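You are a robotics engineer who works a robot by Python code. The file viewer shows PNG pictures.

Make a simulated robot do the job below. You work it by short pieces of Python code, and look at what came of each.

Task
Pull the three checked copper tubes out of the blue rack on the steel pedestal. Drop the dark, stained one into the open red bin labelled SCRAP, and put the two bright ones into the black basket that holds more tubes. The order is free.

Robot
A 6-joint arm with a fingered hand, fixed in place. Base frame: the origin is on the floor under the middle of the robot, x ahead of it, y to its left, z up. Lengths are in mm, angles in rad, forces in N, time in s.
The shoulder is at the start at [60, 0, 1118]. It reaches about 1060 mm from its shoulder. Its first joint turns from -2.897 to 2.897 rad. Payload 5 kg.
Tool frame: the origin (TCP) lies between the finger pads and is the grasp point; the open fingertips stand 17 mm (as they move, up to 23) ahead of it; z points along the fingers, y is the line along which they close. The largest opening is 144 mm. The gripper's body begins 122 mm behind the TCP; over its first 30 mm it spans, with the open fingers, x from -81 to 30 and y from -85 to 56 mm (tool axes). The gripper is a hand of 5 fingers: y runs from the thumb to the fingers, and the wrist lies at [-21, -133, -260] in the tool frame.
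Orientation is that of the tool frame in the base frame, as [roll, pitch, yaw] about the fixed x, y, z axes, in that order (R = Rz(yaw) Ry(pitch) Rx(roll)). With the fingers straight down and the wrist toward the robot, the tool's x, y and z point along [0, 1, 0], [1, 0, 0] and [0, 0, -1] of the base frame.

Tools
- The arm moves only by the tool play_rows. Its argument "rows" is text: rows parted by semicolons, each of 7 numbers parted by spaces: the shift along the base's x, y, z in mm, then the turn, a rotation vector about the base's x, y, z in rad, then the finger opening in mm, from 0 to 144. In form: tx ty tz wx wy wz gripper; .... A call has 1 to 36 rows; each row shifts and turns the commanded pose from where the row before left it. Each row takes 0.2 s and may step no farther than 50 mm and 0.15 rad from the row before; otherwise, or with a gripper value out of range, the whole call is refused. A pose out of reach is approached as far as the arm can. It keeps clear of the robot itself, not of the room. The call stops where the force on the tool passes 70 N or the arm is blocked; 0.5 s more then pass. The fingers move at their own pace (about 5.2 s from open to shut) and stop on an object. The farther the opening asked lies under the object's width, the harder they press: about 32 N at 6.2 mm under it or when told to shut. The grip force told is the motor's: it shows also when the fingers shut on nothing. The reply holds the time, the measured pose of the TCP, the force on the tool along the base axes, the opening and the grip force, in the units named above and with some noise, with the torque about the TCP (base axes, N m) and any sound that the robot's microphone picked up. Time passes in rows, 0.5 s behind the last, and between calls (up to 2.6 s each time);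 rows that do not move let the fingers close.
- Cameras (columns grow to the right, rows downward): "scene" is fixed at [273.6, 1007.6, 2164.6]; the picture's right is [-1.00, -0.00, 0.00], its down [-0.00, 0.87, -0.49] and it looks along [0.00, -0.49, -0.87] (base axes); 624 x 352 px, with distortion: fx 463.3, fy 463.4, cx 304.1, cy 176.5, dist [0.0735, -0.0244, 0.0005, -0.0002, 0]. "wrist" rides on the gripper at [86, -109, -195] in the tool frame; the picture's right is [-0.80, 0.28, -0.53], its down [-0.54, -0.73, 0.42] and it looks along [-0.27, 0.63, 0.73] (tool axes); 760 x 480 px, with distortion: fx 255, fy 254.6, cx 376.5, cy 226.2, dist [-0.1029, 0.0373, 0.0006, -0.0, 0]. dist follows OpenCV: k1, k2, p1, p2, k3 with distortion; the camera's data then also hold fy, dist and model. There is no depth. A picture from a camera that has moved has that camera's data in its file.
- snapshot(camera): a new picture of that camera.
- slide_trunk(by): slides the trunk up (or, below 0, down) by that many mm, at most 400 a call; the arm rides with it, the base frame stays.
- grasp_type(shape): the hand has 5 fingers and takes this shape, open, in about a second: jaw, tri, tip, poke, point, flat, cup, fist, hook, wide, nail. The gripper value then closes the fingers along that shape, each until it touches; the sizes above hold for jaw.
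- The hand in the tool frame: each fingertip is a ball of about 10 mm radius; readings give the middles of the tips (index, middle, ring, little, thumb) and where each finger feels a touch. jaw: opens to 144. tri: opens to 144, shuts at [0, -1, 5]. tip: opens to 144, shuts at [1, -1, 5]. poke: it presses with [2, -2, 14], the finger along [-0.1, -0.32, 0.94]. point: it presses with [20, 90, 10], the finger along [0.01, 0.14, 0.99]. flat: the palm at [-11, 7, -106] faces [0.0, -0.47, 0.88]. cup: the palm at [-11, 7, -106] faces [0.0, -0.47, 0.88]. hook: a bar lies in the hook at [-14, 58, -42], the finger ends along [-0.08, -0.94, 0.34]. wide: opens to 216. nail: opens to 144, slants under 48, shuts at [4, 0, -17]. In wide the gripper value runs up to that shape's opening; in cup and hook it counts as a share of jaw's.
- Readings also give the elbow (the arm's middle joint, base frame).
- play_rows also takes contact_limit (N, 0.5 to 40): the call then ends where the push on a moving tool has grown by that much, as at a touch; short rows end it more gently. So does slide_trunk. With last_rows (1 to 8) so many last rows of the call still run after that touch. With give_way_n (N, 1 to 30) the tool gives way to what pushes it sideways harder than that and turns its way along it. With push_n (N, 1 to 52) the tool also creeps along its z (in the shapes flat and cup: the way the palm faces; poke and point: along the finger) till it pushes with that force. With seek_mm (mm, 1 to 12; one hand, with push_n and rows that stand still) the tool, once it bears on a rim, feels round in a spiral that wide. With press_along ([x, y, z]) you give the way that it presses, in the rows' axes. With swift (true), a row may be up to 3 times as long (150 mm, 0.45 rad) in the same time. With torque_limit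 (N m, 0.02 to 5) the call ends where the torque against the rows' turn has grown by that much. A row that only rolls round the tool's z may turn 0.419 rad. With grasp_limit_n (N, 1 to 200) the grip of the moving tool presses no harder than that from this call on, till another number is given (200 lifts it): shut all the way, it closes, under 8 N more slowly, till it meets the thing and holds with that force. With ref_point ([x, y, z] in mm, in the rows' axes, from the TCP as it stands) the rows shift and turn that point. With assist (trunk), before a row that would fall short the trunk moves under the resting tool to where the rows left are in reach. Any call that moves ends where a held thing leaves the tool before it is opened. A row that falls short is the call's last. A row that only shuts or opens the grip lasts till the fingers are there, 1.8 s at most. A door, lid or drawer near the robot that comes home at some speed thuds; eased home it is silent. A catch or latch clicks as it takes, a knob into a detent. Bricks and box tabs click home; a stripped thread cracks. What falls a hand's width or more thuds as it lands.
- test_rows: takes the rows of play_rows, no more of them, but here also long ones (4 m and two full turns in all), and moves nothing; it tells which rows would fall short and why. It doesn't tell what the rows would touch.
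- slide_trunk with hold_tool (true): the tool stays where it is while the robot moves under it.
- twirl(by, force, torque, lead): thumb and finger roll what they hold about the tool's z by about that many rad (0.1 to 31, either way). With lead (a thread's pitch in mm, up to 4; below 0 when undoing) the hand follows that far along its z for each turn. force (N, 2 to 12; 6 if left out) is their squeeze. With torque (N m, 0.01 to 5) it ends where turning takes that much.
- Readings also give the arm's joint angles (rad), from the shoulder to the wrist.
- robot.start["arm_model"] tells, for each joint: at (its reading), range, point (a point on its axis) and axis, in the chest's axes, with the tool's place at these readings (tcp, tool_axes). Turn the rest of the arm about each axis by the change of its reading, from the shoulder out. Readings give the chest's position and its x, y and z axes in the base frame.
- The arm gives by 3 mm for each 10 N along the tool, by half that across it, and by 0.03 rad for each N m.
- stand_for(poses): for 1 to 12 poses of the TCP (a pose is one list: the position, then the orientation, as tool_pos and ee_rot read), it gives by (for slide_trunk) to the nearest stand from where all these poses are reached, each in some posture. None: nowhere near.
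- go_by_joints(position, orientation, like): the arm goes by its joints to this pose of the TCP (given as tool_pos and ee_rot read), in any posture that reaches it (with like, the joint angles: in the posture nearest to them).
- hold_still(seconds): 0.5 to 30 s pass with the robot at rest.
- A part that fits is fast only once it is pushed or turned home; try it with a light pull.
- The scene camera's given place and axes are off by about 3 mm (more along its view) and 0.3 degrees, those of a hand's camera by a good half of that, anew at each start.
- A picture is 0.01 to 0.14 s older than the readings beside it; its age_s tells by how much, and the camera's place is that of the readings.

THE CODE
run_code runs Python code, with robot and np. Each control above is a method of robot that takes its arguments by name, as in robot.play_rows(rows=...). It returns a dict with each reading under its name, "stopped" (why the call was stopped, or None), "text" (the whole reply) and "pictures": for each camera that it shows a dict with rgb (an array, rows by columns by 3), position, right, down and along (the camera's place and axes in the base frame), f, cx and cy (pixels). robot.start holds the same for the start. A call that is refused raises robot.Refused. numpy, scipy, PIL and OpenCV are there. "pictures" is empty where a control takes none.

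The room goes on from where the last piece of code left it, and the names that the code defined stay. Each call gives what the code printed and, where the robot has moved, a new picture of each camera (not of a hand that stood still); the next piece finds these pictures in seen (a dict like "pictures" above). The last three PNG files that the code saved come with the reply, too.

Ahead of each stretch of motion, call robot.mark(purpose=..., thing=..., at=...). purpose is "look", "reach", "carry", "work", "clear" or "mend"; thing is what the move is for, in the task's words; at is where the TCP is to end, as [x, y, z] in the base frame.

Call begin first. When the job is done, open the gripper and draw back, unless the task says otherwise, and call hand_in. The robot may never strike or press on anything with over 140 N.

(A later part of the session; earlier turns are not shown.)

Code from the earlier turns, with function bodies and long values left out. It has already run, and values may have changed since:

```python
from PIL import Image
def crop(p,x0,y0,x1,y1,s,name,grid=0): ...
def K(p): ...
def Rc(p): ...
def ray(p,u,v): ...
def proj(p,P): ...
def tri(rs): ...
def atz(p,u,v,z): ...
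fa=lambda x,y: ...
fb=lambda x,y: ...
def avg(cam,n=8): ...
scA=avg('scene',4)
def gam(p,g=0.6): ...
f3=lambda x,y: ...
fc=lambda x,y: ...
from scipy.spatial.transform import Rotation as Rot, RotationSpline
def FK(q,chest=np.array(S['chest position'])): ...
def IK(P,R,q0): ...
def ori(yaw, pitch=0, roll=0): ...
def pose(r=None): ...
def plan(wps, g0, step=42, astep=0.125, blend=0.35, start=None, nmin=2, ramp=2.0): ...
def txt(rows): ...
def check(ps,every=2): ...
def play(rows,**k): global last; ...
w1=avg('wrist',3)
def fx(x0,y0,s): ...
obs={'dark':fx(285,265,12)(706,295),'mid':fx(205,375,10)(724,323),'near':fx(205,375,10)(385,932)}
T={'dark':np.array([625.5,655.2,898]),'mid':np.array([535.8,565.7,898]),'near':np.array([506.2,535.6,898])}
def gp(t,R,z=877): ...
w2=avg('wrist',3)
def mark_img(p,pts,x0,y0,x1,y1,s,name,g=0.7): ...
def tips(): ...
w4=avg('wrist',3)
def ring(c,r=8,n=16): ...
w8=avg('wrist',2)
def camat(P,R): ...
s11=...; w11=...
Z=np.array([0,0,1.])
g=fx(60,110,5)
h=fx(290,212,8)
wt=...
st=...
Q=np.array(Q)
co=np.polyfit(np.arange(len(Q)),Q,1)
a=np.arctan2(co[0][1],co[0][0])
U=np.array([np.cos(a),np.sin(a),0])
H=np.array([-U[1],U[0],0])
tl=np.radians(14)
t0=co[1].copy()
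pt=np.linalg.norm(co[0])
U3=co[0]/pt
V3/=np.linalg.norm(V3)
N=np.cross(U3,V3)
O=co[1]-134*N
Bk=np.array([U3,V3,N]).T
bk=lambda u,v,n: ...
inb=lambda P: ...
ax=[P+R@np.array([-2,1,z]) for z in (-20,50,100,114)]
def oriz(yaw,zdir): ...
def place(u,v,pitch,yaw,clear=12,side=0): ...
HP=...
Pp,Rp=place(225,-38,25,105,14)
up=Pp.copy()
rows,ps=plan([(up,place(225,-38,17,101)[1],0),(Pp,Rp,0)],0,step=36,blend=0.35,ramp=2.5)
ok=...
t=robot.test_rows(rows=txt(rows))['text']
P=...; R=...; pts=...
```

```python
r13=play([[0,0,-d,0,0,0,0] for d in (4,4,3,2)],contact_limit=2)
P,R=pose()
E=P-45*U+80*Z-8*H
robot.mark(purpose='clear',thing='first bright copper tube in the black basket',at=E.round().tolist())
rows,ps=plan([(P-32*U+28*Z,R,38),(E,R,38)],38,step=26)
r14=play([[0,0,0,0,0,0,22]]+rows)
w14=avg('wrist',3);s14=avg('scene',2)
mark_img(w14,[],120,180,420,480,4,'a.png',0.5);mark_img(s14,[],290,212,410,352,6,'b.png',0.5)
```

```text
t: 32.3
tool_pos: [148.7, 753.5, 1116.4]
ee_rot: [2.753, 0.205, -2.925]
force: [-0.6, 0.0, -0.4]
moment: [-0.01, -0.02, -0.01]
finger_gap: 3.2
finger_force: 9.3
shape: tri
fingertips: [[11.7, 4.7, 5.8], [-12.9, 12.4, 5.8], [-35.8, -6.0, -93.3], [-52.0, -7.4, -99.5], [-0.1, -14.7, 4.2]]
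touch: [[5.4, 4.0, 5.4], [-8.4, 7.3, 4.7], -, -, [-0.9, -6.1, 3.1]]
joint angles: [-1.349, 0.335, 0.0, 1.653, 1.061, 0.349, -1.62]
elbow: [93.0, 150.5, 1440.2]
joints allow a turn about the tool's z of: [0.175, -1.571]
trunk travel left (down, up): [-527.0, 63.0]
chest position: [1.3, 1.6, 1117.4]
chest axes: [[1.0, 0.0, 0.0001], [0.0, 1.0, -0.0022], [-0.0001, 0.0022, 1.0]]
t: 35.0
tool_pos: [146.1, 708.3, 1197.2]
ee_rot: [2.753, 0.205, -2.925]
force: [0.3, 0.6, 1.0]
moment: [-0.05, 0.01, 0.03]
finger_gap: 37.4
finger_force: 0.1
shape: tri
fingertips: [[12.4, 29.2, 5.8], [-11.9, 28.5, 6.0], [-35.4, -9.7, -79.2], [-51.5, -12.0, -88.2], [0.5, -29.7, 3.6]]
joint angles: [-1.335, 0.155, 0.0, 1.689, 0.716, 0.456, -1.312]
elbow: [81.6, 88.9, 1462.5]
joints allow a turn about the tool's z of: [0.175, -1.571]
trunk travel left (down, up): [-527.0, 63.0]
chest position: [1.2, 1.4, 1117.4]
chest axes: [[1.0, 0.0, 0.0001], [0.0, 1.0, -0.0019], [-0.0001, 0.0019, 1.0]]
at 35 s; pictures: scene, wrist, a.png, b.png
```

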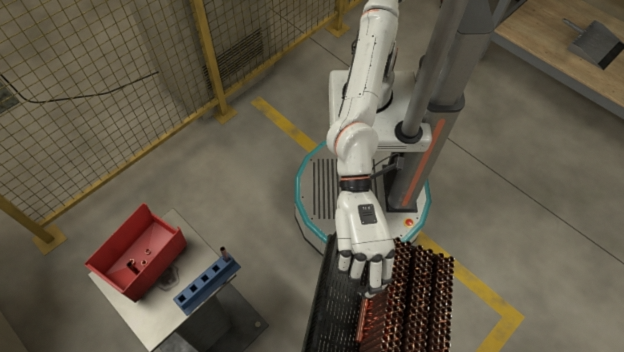

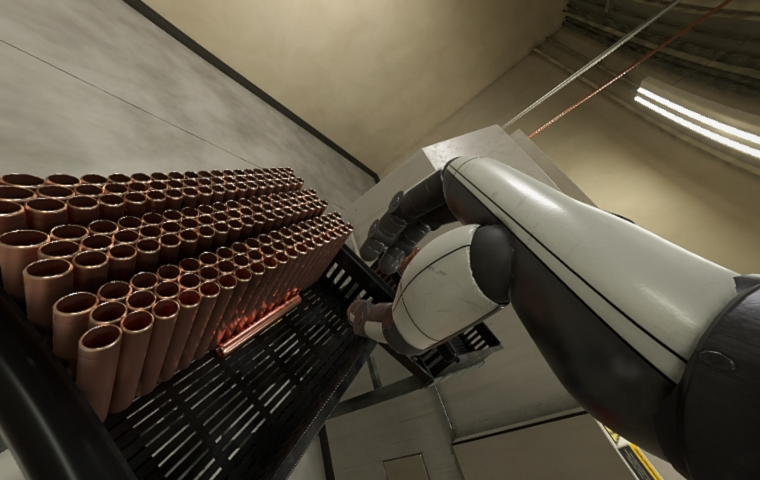

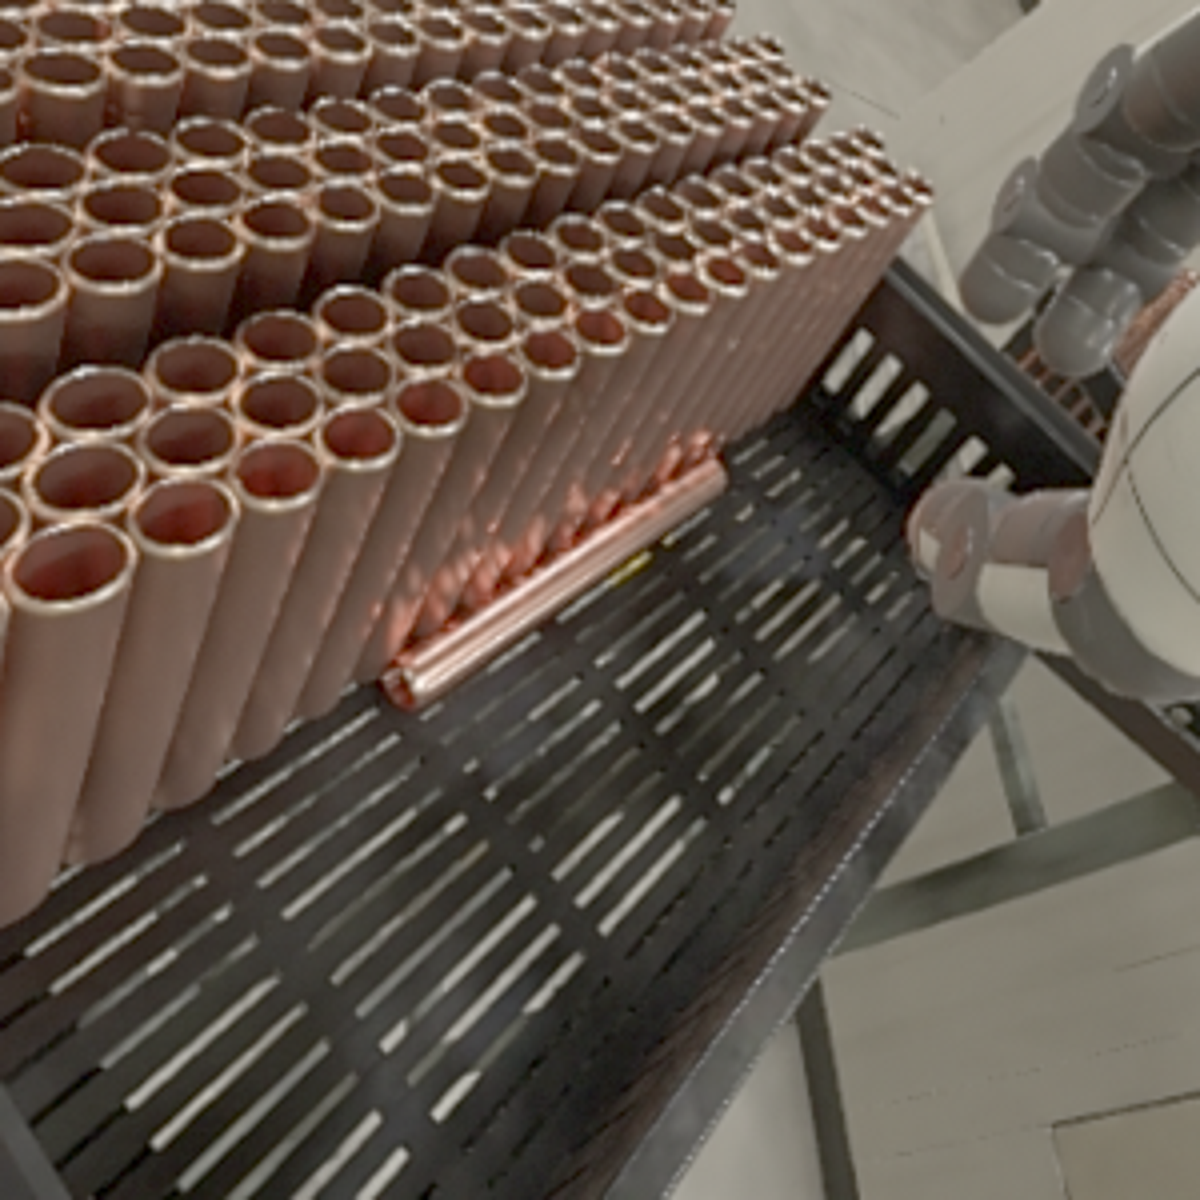

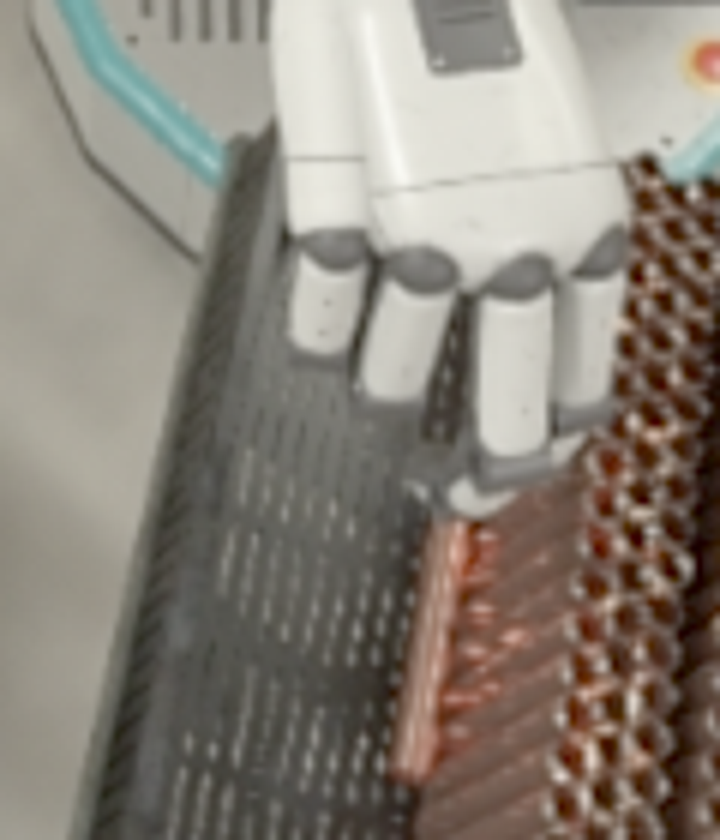

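```python
pn,e=tri([ray(w1,*obs['near']),ray(w8,*fx(290,210,8)(394,456)),ray(w4,*fx(195,380,9)(264,693))]);print(pn,e)
print(tri([ray(w1,*obs['mid']),ray(w8,*fx(290,210,8)(751,524)),ray(w2,*fx(270,410,10)(327,345))]))
T['near']=0.5*(pn+T['near'])
Rn=ori(100);Pn=gp('near',Rn,877.5)-0.6*Rn[:,0]
rows,ps=plan([([345,622,1195],place(225,-38,12,102)[1],38),(Pn+[0,0,100],Rn,38),(Pn,Rn,38)],38,step=40,blend=0.4,ramp=3);check(ps,1)
ok=True
for P,R,g_ in ps:
    for k,v in HP.items():
        b=inb(P+R@np.array(v))
        if -175<b[1]<-105 and -50<b[0]<340 and b[2]<110: ok=False;print('near rim',k,b)
t=robot.test_rows(rows=txt(rows))['text'];print(t,ok)
if ok and t.startswith('every'):
    robot.mark(purpose='reach',thing='second bright copper tube',at=Pn.round().tolist())
    r15=play(rows)
    w15=avg('wrist',2)
    mark_img(w15,np.vstack([tips()[[0,1,4]],T['near'],pose()[0]]),290,210,430,320,8,'a.png')
    print((T['near']-pose()[0])@pose()[1])
```

```text
[505.716 534.955 899.199] [0.3, 0.5, 0.7]
(array([534.715, 564.865, 899.506]), [0.5, 0.1, 0.4])
0 [ 146.  708. 1197.] q [-1.34  0.16  0.    1.69  0.71  0.45 -1.3 ] err 0.0 elb [  83.   93. 1461.] wr [ 176.  488. 1388.] g 38
1 [ 152.  706. 1197.] q [-1.33  0.16  0.    1.68  0.7   0.47 -1.31] err 0.0 elb [  84.   93. 1461.] wr [ 183.  486. 1389.] g 38
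2 [ 170.  698. 1197.] q [-1.29  0.16  0.    1.67  0.68  0.52 -1.32] err 0.0 elb [  88.   92. 1461.] wr [ 201.  482. 1393.] g 38
3 [ 200.  685. 1197.] q [-1.23  0.17  0.    1.65  0.64  0.61 -1.35] err 0.0 elb [  94.   92. 1461.] wr [ 232.  475. 1399.] g 38
4 [ 236.  669. 1196.] q [-1.15  0.18  0.    1.61  0.6   0.71 -1.37] err 0.0 elb [ 103.   94. 1459.] wr [ 269.  468. 1407.] g 38
5 [ 272.  654. 1196.] q [-1.08  0.21  0.    1.57  0.55  0.82 -1.4 ] err 0.0 elb [ 113.   98. 1457.] wr [ 306.  460. 1413.] g 38
6 [ 307.  638. 1190.] q [-1.01  0.24  0.    1.52  0.51  0.91 -1.43] err 0.0 elb [ 126.  104. 1453.] wr [ 342.  453. 1415.] g 38
7 [ 341.  622. 1177.] q [-0.95  0.28  0.    1.48  0.48  0.98 -1.47] err 0.0 elb [ 140.  111. 1448.] wr [ 377.  445. 1408.] g 38
8 [ 370.  608. 1156.] q [-0.9   0.32  0.    1.46  0.46  1.02 -1.52] err 0.0 elb [ 154.  118. 1441.] wr [ 408.  439. 1392.] g 38
9 [ 395.  595. 1128.] q [-0.86  0.37  0.    1.46  0.46  1.04 -1.56] err 0.0 elb [ 168.  124. 1435.] wr [ 433.  433. 1369.] g 38
10 [ 417.  583. 1098.] q [-0.82  0.41  0.    1.46  0.47  1.04 -1.61] err 0.0 elb [ 182.  131. 1427.] wr [ 456.  427. 1344.] g 38
11 [ 439.  570. 1068.] q [-0.79  0.47  0.    1.44  0.46  1.05 -1.65] err 0.0 elb [ 198.  138. 1417.] wr [ 480.  422. 1318.] g 38
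12 [ 461.  558. 1038.] q [-0.76  0.52  0.    1.42  0.46  1.06 -1.68] err 0.0 elb [ 215.  145. 1405.] wr [ 503.  416. 1291.] g 38
13 [ 483.  546. 1008.] q [-0.72  0.59  0.    1.39  0.44  1.07 -1.71] err 0.0 elb [ 232.  152. 1392.] wr [ 526.  411. 1265.] g 38
14 [501. 536. 975.] q [-0.7   0.65  0.    1.37  0.45  1.06 -1.73] err 0.0 elb [ 249.  158. 1377.] wr [ 545.  407. 1234.] g 38
15 [506. 533. 936.] q [-0.69  0.7   0.    1.38  0.49  1.01 -1.77] err 0.0 elb [ 260.  165. 1363.] wr [ 551.  406. 1197.] g 38
16 [506. 533. 904.] q [-0.69  0.75  0.    1.39  0.54  0.96 -1.81] err 0.0 elb [ 268.  172. 1352.] wr [ 551.  406. 1164.] g 38
17 [506. 533. 884.] q [-0.69  0.77  0.    1.4   0.57  0.93 -1.84] err 0.0 elb [ 273.  176. 1344.] wr [ 551.  406. 1144.] g 38
18 [506. 533. 878.] q [-0.69  0.78  0.    1.4   0.58  0.92 -1.85] err 0.0 elb [ 275.  177. 1342.] wr [ 551.  406. 1138.] g 38
every row is in reach
fingertips at the last pose, as now bent (base frame): [[489.0, 560.0, 870.0], [514.0, 564.0, 869.0], [544.0, 530.0, 954.0], [561.0, 531.0, 963.0], [513.0, 504.0, 872.0]] True
t: 39.5
tool_pos: [508.6, 533.5, 875.3]
ee_rot: [-3.138, -0.006, -2.964]
force: [0.6, 0.6, 0.8]
moment: [0.04, -0.03, 0.01]
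finger_gap: 37.4
finger_force: 0.1
shape: tri
fingertips: [[12.4, 29.2, 5.8], [-11.9, 28.5, 6.0], [-35.4, -9.7, -79.2], [-51.5, -12.0, -88.2], [0.5, -29.7, 3.6]]
joint angles: [-0.688, 0.791, 0.0, 1.388, 0.572, 0.934, -1.847]
elbow: [271.6, 176.7, 1339.4]
joints allow a turn about the tool's z of: [0.698, -0.873]
trunk travel left (down, up): [-527.0, 63.0]
chest position: [1.4, 1.6, 1119.1]
chest axes: [[1.0, 0.0, -0.0011], [0.0, 1.0, -0.0019], [0.0011, 0.0019, 1.0]]
[  2.612   1.96  -23.791]
at 40 s; pictures: scene, wrist, a.png
```

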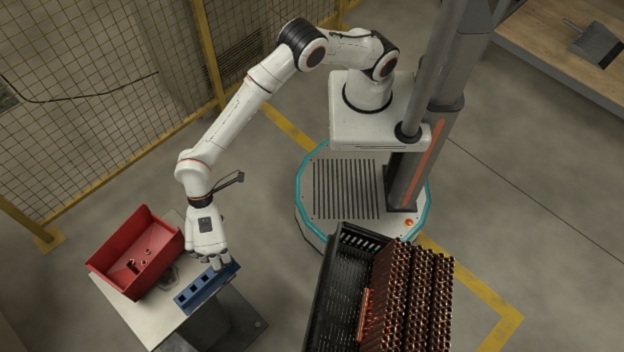

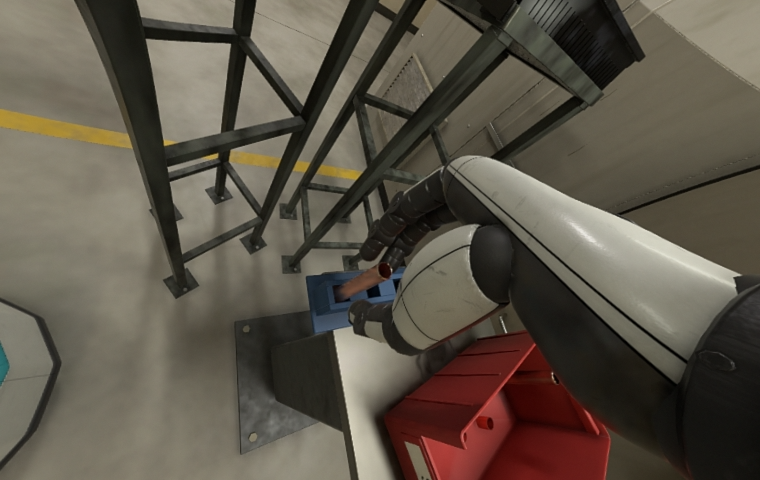

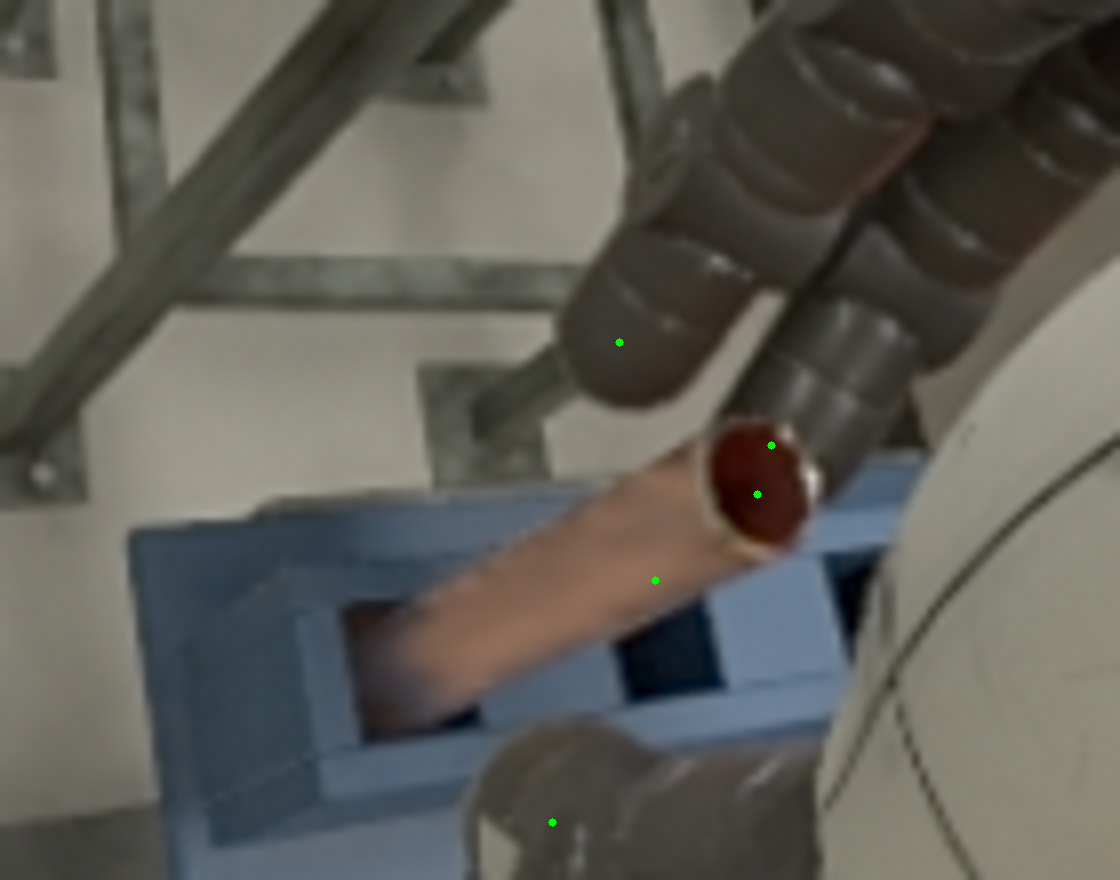

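```python
P,R=pose();d=2.4*R[:,0]+0.7*R[:,1]
r16=play([[d[0],d[1],0,0,0,0,30],[0,0,0,0,0,0,0]],grasp_limit_n=14)
print((T['near']-pose()[0])@pose()[1])
```

```text
t: 41.8
tool_pos: [506.5, 533.4, 874.7]
ee_rot: [-3.14, -0.006, -2.964]
force: [0.2, -0.5, 0.4]
moment: [0.0, 0.01, 0.04]
finger_gap: 7.2
finger_force: 11.1
shape: tri
fingertips: [[13.0, 12.2, 4.4], [-13.4, 6.9, 4.2], [-35.6, -10.1, -84.4], [-51.2, -10.5, -94.6], [0.5, -15.7, 3.1]]
touch: [[7.0, 5.9, 5.2], [-5.5, 4.3, 4.9], -, -, [2.3, -6.7, 2.4]]
joint angles: [-0.691, 0.784, 0.0, 1.4, 0.579, 0.927, -1.848]
elbow: [274.0, 174.5, 1339.6]
joints allow a turn about the tool's z of: [0.698, -0.873]
trunk travel left (down, up): [-527.0, 63.0]
chest position: [1.5, 1.6, 1119.0]
chest axes: [[1.0, 0.0, -0.0011], [0.0, 1.0, -0.0019], [0.0011, 0.0019, 1.0]]
[  0.531   1.735 -24.4  ]
at 42 s; pictures: scene, wrist
```

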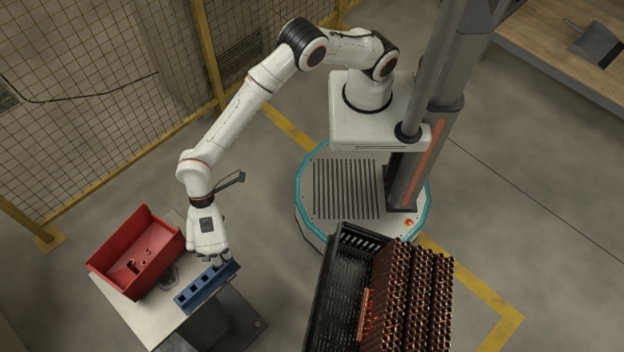

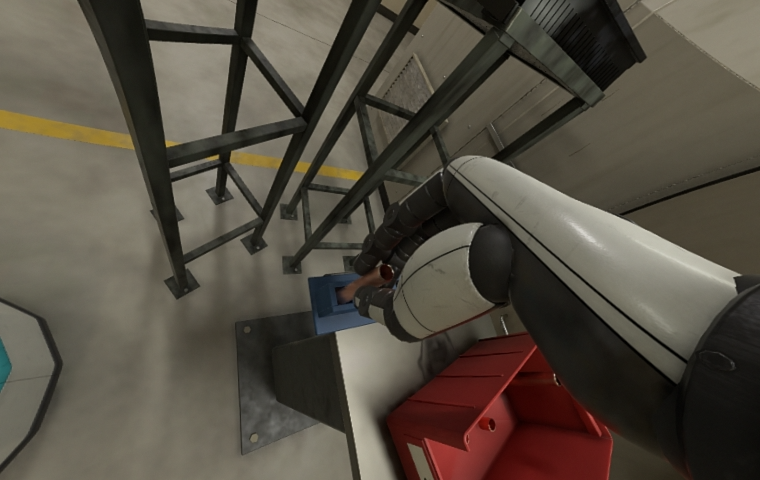

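```python
P,R=pose()
robot.mark(purpose='work',thing='second bright copper tube (pull it out of the blue rack)',at=(P+[0,0,90]).round().tolist())
r17=play([[0,0,d,0,0,0,0] for d in (5,10,14,18,24,19)])
Pp,Rp=place(225,-48,25,105,1)
up=Pp.copy();up[2]=1275
rows,ps=plan([([375,605,1270],place(225,-48,6,100)[1],0),(up,place(225,-48,18,103)[1],0),(Pp,Rp,0)],0,step=40,blend=0.38,ramp=3);check(ps,2)
ok=r17['stopped'] is None and sum(t is not None for t in r17['touch'])>=3
for P,R,g_ in ps:
    b=inb(P+111*R[:,2])
    if -200<b[1]<-105: print(b.round())
    if -185<b[1]<-105 and b[2]<112: ok=False
t=robot.test_rows(rows=txt(rows))['text'];print(t,ok)
if ok and t.startswith('every'):
    robot.mark(purpose='carry',thing='second bright copper tube into the fuller black basket',at=Pp.round().tolist())
    r18=play(rows)
    w18=avg('wrist',3)
    P,R=pose();b=inb(P+R@np.array([1,1,110]));print(b)
    mark_img(w18,[bk(*b),bk(b[0],b[1],0)],200,200,440,440,4,'a.png',0.5)
```

```text
t: 43.4
tool_pos: [504.3, 533.7, 966.4]
ee_rot: [-3.141, -0.002, -2.965]
force: [0.1, 0.3, -0.2]
moment: [0.06, 0.01, 0.0]
finger_gap: 5.4
finger_force: 14.0
shape: tri
fingertips: [[13.1, 10.8, 5.1], [-13.4, 6.9, 4.2], [-35.2, -5.8, -92.5], [-53.1, -8.4, -99.6], [-0.2, -14.5, 2.8]]
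touch: [[6.3, 6.2, 4.7], [-6.5, 3.9, 4.5], -, -, [1.6, -5.6, 3.3]]
joint angles: [-0.691, 0.661, 0.0, 1.361, 0.442, 1.061, -1.74]
elbow: [250.6, 159.6, 1373.0]
joints allow a turn about the tool's z of: [0.698, -0.873]
trunk travel left (down, up): [-527.0, 63.0]
chest position: [1.3, 1.4, 1119.0]
chest axes: [[1.0, 0.0, -0.0009], [0.0, 1.0, -0.0017], [0.0009, 0.0017, 1.0]]
0 [504. 534. 966.] q [-0.69  0.67  0.    1.36  0.44  1.06 -1.74] err 0.0 elb [ 253.  160. 1372.] wr [ 549.  406. 1227.] g 0
2 [494. 539. 990.] q [-0.71  0.63  0.    1.37  0.43  1.07 -1.71] err 0.0 elb [ 242.  156. 1382.] wr [ 539.  410. 1249.] g 0
4 [ 467.  555. 1055.] q [-0.75  0.53  0.    1.37  0.38  1.12 -1.63] err 0.0 elb [ 216.  145. 1404.] wr [ 509.  419. 1312.] g 0
6 [ 436.  571. 1126.] q [-0.8   0.45  0.    1.32  0.32  1.19 -1.53] err 0.0 elb [ 192.  136. 1421.] wr [ 478.  430. 1380.] g 0
8 [ 406.  588. 1197.] q [-0.85  0.4   0.    1.23  0.25  1.27 -1.43] err 0.0 elb [ 175.  131. 1430.] wr [ 445.  441. 1447.] g 0
10 [ 359.  617. 1252.] q [-0.94  0.36  0.    1.16  0.2   1.29 -1.31] err 0.0 elb [ 156.  131. 1436.] wr [ 397.  460. 1497.] g 0
12 [ 297.  659. 1272.] q [-1.06  0.33  0.    1.17  0.21  1.17 -1.19] err 0.0 elb [ 135.  133. 1441.] wr [ 332.  488. 1507.] g 0
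14 [ 232.  704. 1273.] q [-1.19  0.32  0.    1.2   0.22  1.01 -1.07] err 0.0 elb [ 116.  140. 1441.] wr [ 266.  519. 1499.] g 0
16 [ 172.  745. 1254.] q [-1.31  0.33  0.    1.27  0.26  0.8  -0.98] err 0.0 elb [ 100.  148. 1440.] wr [ 205.  546. 1467.] g 0
18 [ 163.  751. 1178.] q [-1.33  0.32  0.    1.51  0.6   0.51 -1.21] err 0.0 elb [  97.  144. 1442.] wr [ 195.  539. 1377.] g 0
20 [ 163.  751. 1125.] q [-1.32  0.34  0.    1.63  1.    0.39 -1.59] err 0.0 elb [  99.  150. 1439.] wr [ 195.  531. 1317.] g 0
21 [ 163.  751. 1118.] q [-1.32  0.34  0.    1.64  1.06  0.38 -1.65] err 0.0 elb [  99.  151. 1439.] wr [ 195.  530. 1309.] g 0
[ 170. -196.  126.]
[ 188. -160.  135.]
[ 206. -124.  143.]
every row is in reach
fingertips at the last pose, as now bent (base frame): [[149.0, 760.0, 1114.0], [175.0, 762.0, 1118.0], [191.0, 715.0, 1207.0], [207.0, 714.0, 1216.0], [168.0, 739.0, 1109.0]] True
t: 47.9
tool_pos: [163.1, 751.9, 1117.7]
ee_rot: [2.759, 0.198, -2.921]
force: [-0.1, -0.6, -0.6]
moment: [-0.02, 0.02, -0.03]
finger_gap: 4.9
finger_force: 14.0
shape: tri
fingertips: [[12.8, 11.4, 4.9], [-13.4, 6.9, 4.2], [-35.2, -5.8, -92.5], [-53.1, -8.4, -99.6], [0.1, -14.1, 4.0]]
touch: [[7.9, 6.6, 4.3], [-6.5, 3.8, 5.4], -, -, [1.4, -6.6, 4.2]]
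joint angles: [-1.321, 0.339, 0.0, 1.641, 1.033, 0.391, -1.621]
elbow: [97.3, 148.9, 1437.3]
joints allow a turn about the tool's z of: [0.175, -1.396]
trunk travel left (down, up): [-527.0, 63.0]
chest position: [-0.8, 2.1, 1118.8]
chest axes: [[1.0, 0.0, 0.0], [0.0, 1.0, -0.0022], [0.0, 0.0022, 1.0]]
[222.392 -45.668   6.912]
at 48 s; pictures: scene, wrist, a.png
```

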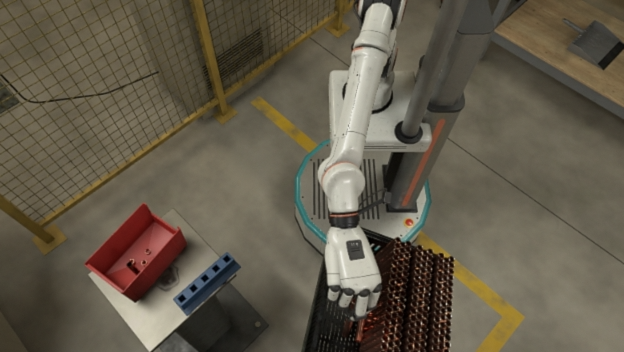

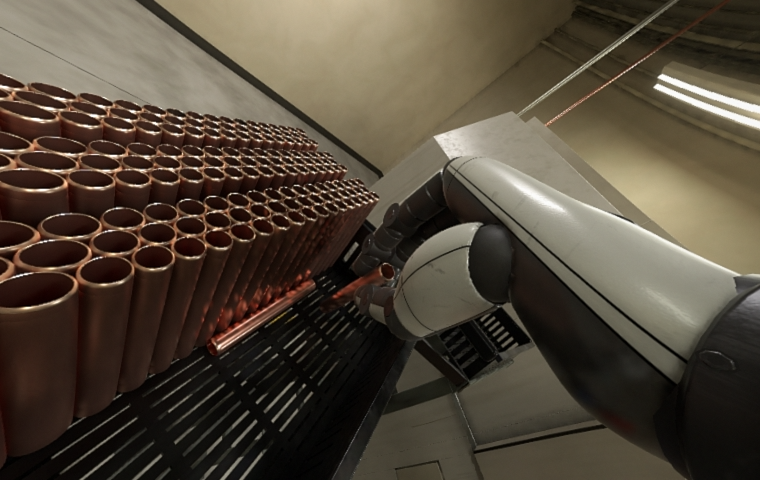

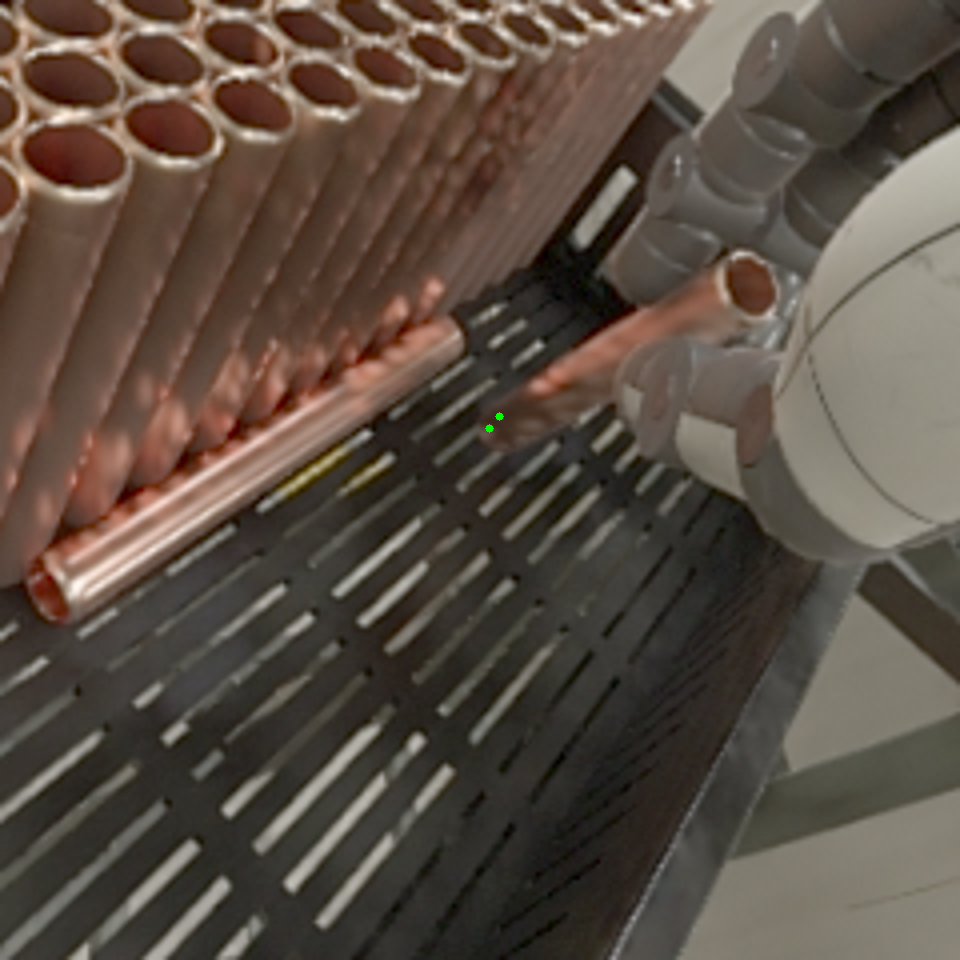

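```python
P,R=pose()
E=np.array([215,660,1310.]);RE=place(225,-48,12,102)[1]
rows,ps=plan([(P-32*U+28*Z,R,38),(P-45*U+85*Z-10*H,R,52),(E,RE,90)],30,step=30)
print(robot.test_rows(rows=txt(rows))['text'])
robot.mark(purpose='clear',thing='second bright copper tube in the black basket',at=E.tolist())
r19=play([[0,0,0,0,0,0,22]]+rows)
w19=avg('wrist',3);s19=avg('scene',3)
mark_img(w19,[],80,140,480,480,3,'a.png',0.55);mark_img(s19,[],70,190,470,352,4,'b.png',0.6)
Image.fromarray(np.clip(np.abs(s19['rgbf']-scA['rgbf'])[190:352,70:470]*3,0,255).astype(np.uint8)).resize((1600,648)).save('c.png')
```

```text
every row is in reach
fingertips at the last pose, as now bent (base frame): [[202.0, 668.0, 1306.0], [227.0, 669.0, 1307.0], [247.0, 641.0, 1403.0], [264.0, 641.0, 1411.0], [219.0, 645.0, 1303.0]]
t: 51.4
tool_pos: [215.4, 658.2, 1311.2]
ee_rot: [2.947, 0.091, -2.94]
force: [0.2, 0.3, 0.1]
moment: [-0.03, 0.01, -0.03]
finger_gap: 89.1
finger_force: 0.0
shape: tri
fingertips: [[13.5, 53.5, 6.5], [-11.6, 54.7, 5.7], [-35.6, -10.1, -79.1], [-50.4, -10.6, -87.8], [-0.1, -56.4, 3.7]]
joint angles: [-1.19, 0.209, 0.0, 1.244, 0.148, 1.124, -1.045]
elbow: [102.1, 101.9, 1454.7]
joints allow a turn about the tool's z of: [1.92, -0.873]
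trunk travel left (down, up): [-527.0, 63.0]
chest position: [-0.6, 1.7, 1118.7]
chest axes: [[1.0, 0.0, -0.0001], [0.0, 1.0, -0.0019], [0.0001, 0.0019, 1.0]]
at 51 s; pictures: scene, wrist, a.png, b.png, c.png
```

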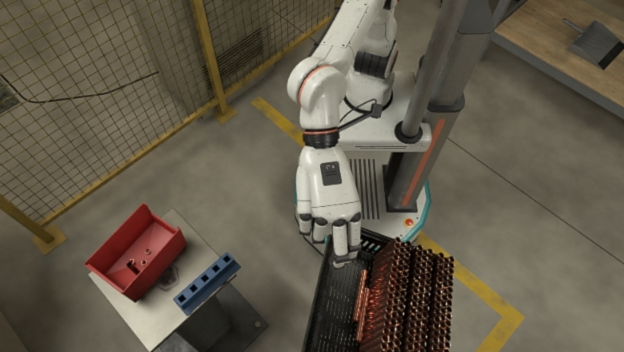

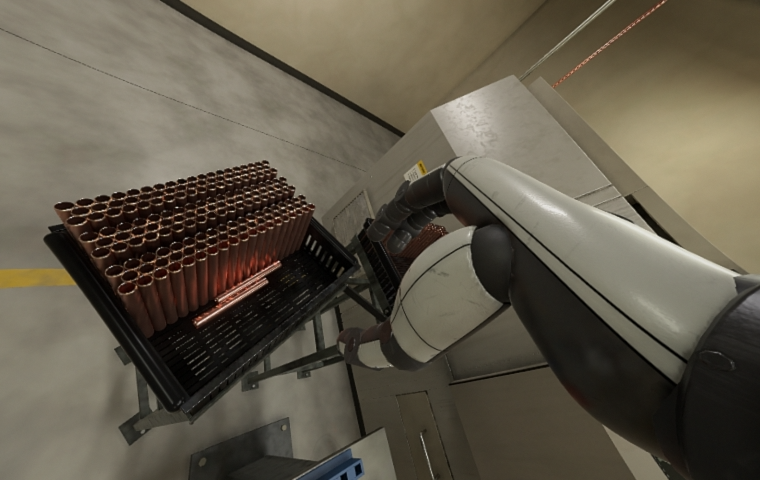

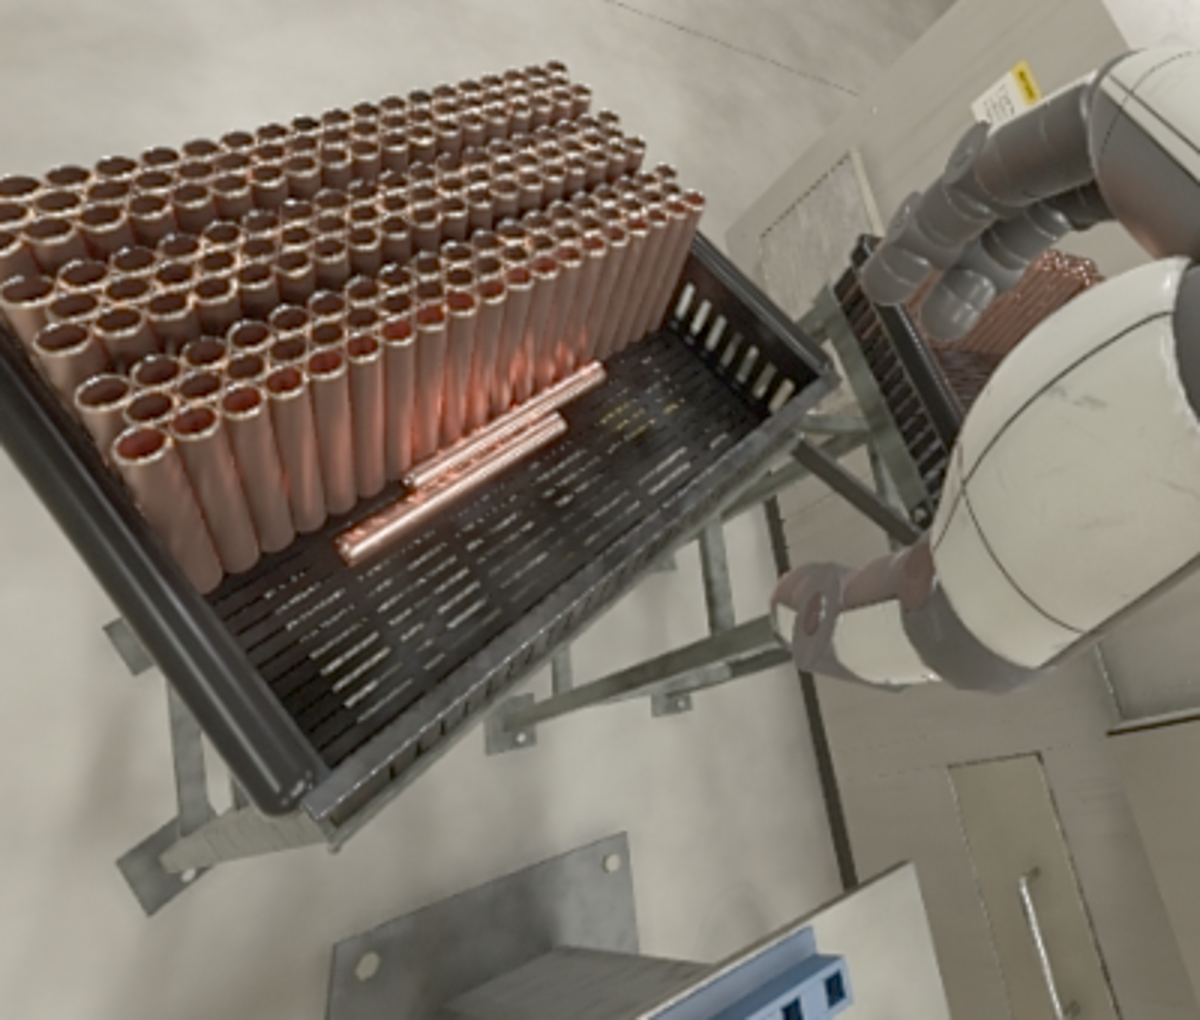

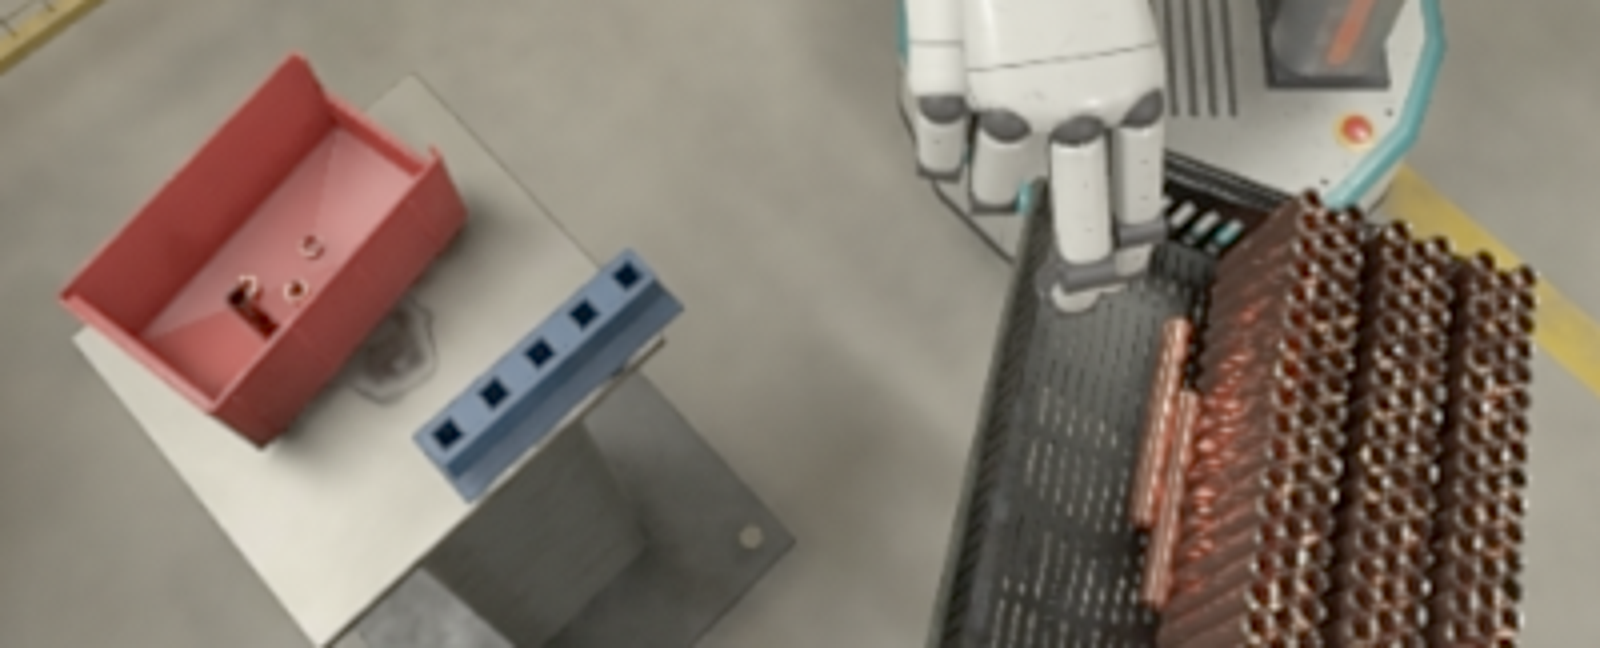

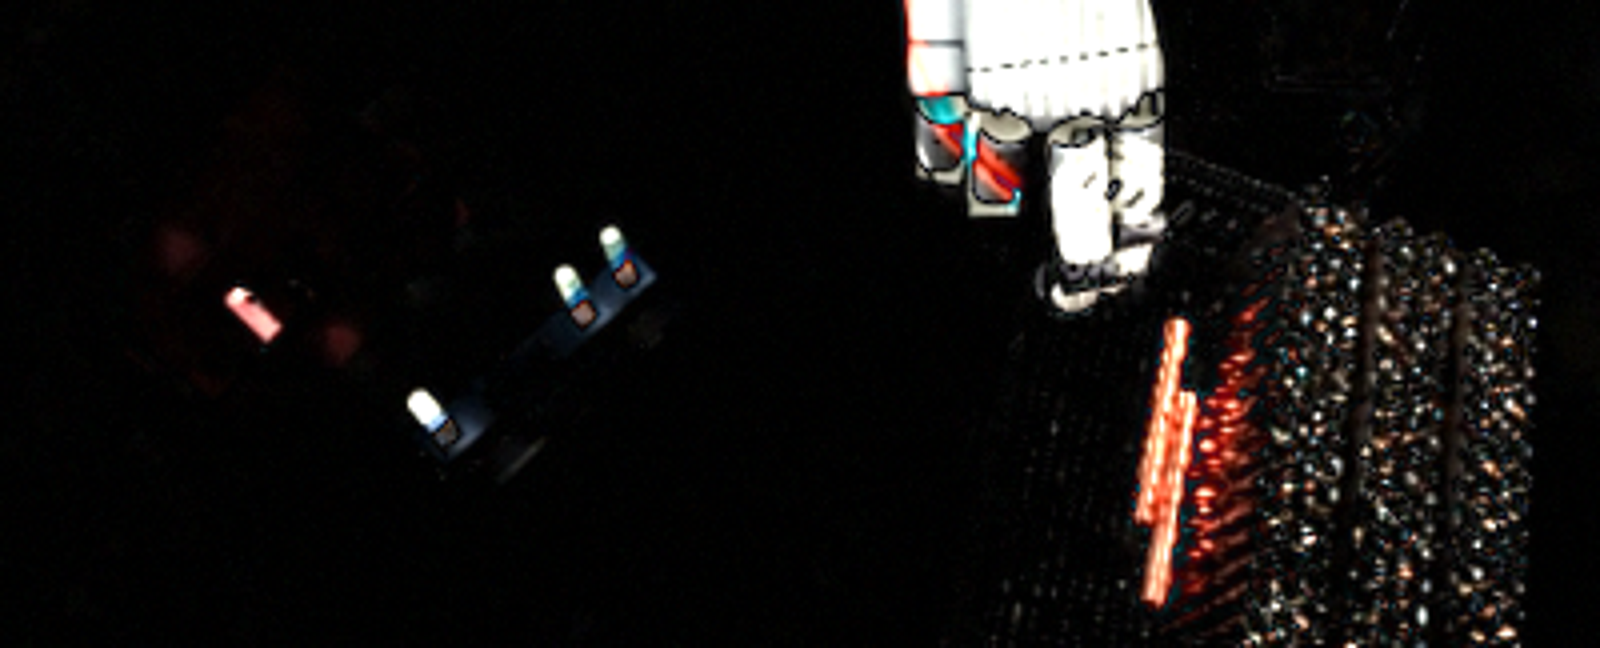

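Request:
hand_in()

```text
Handed in.
```

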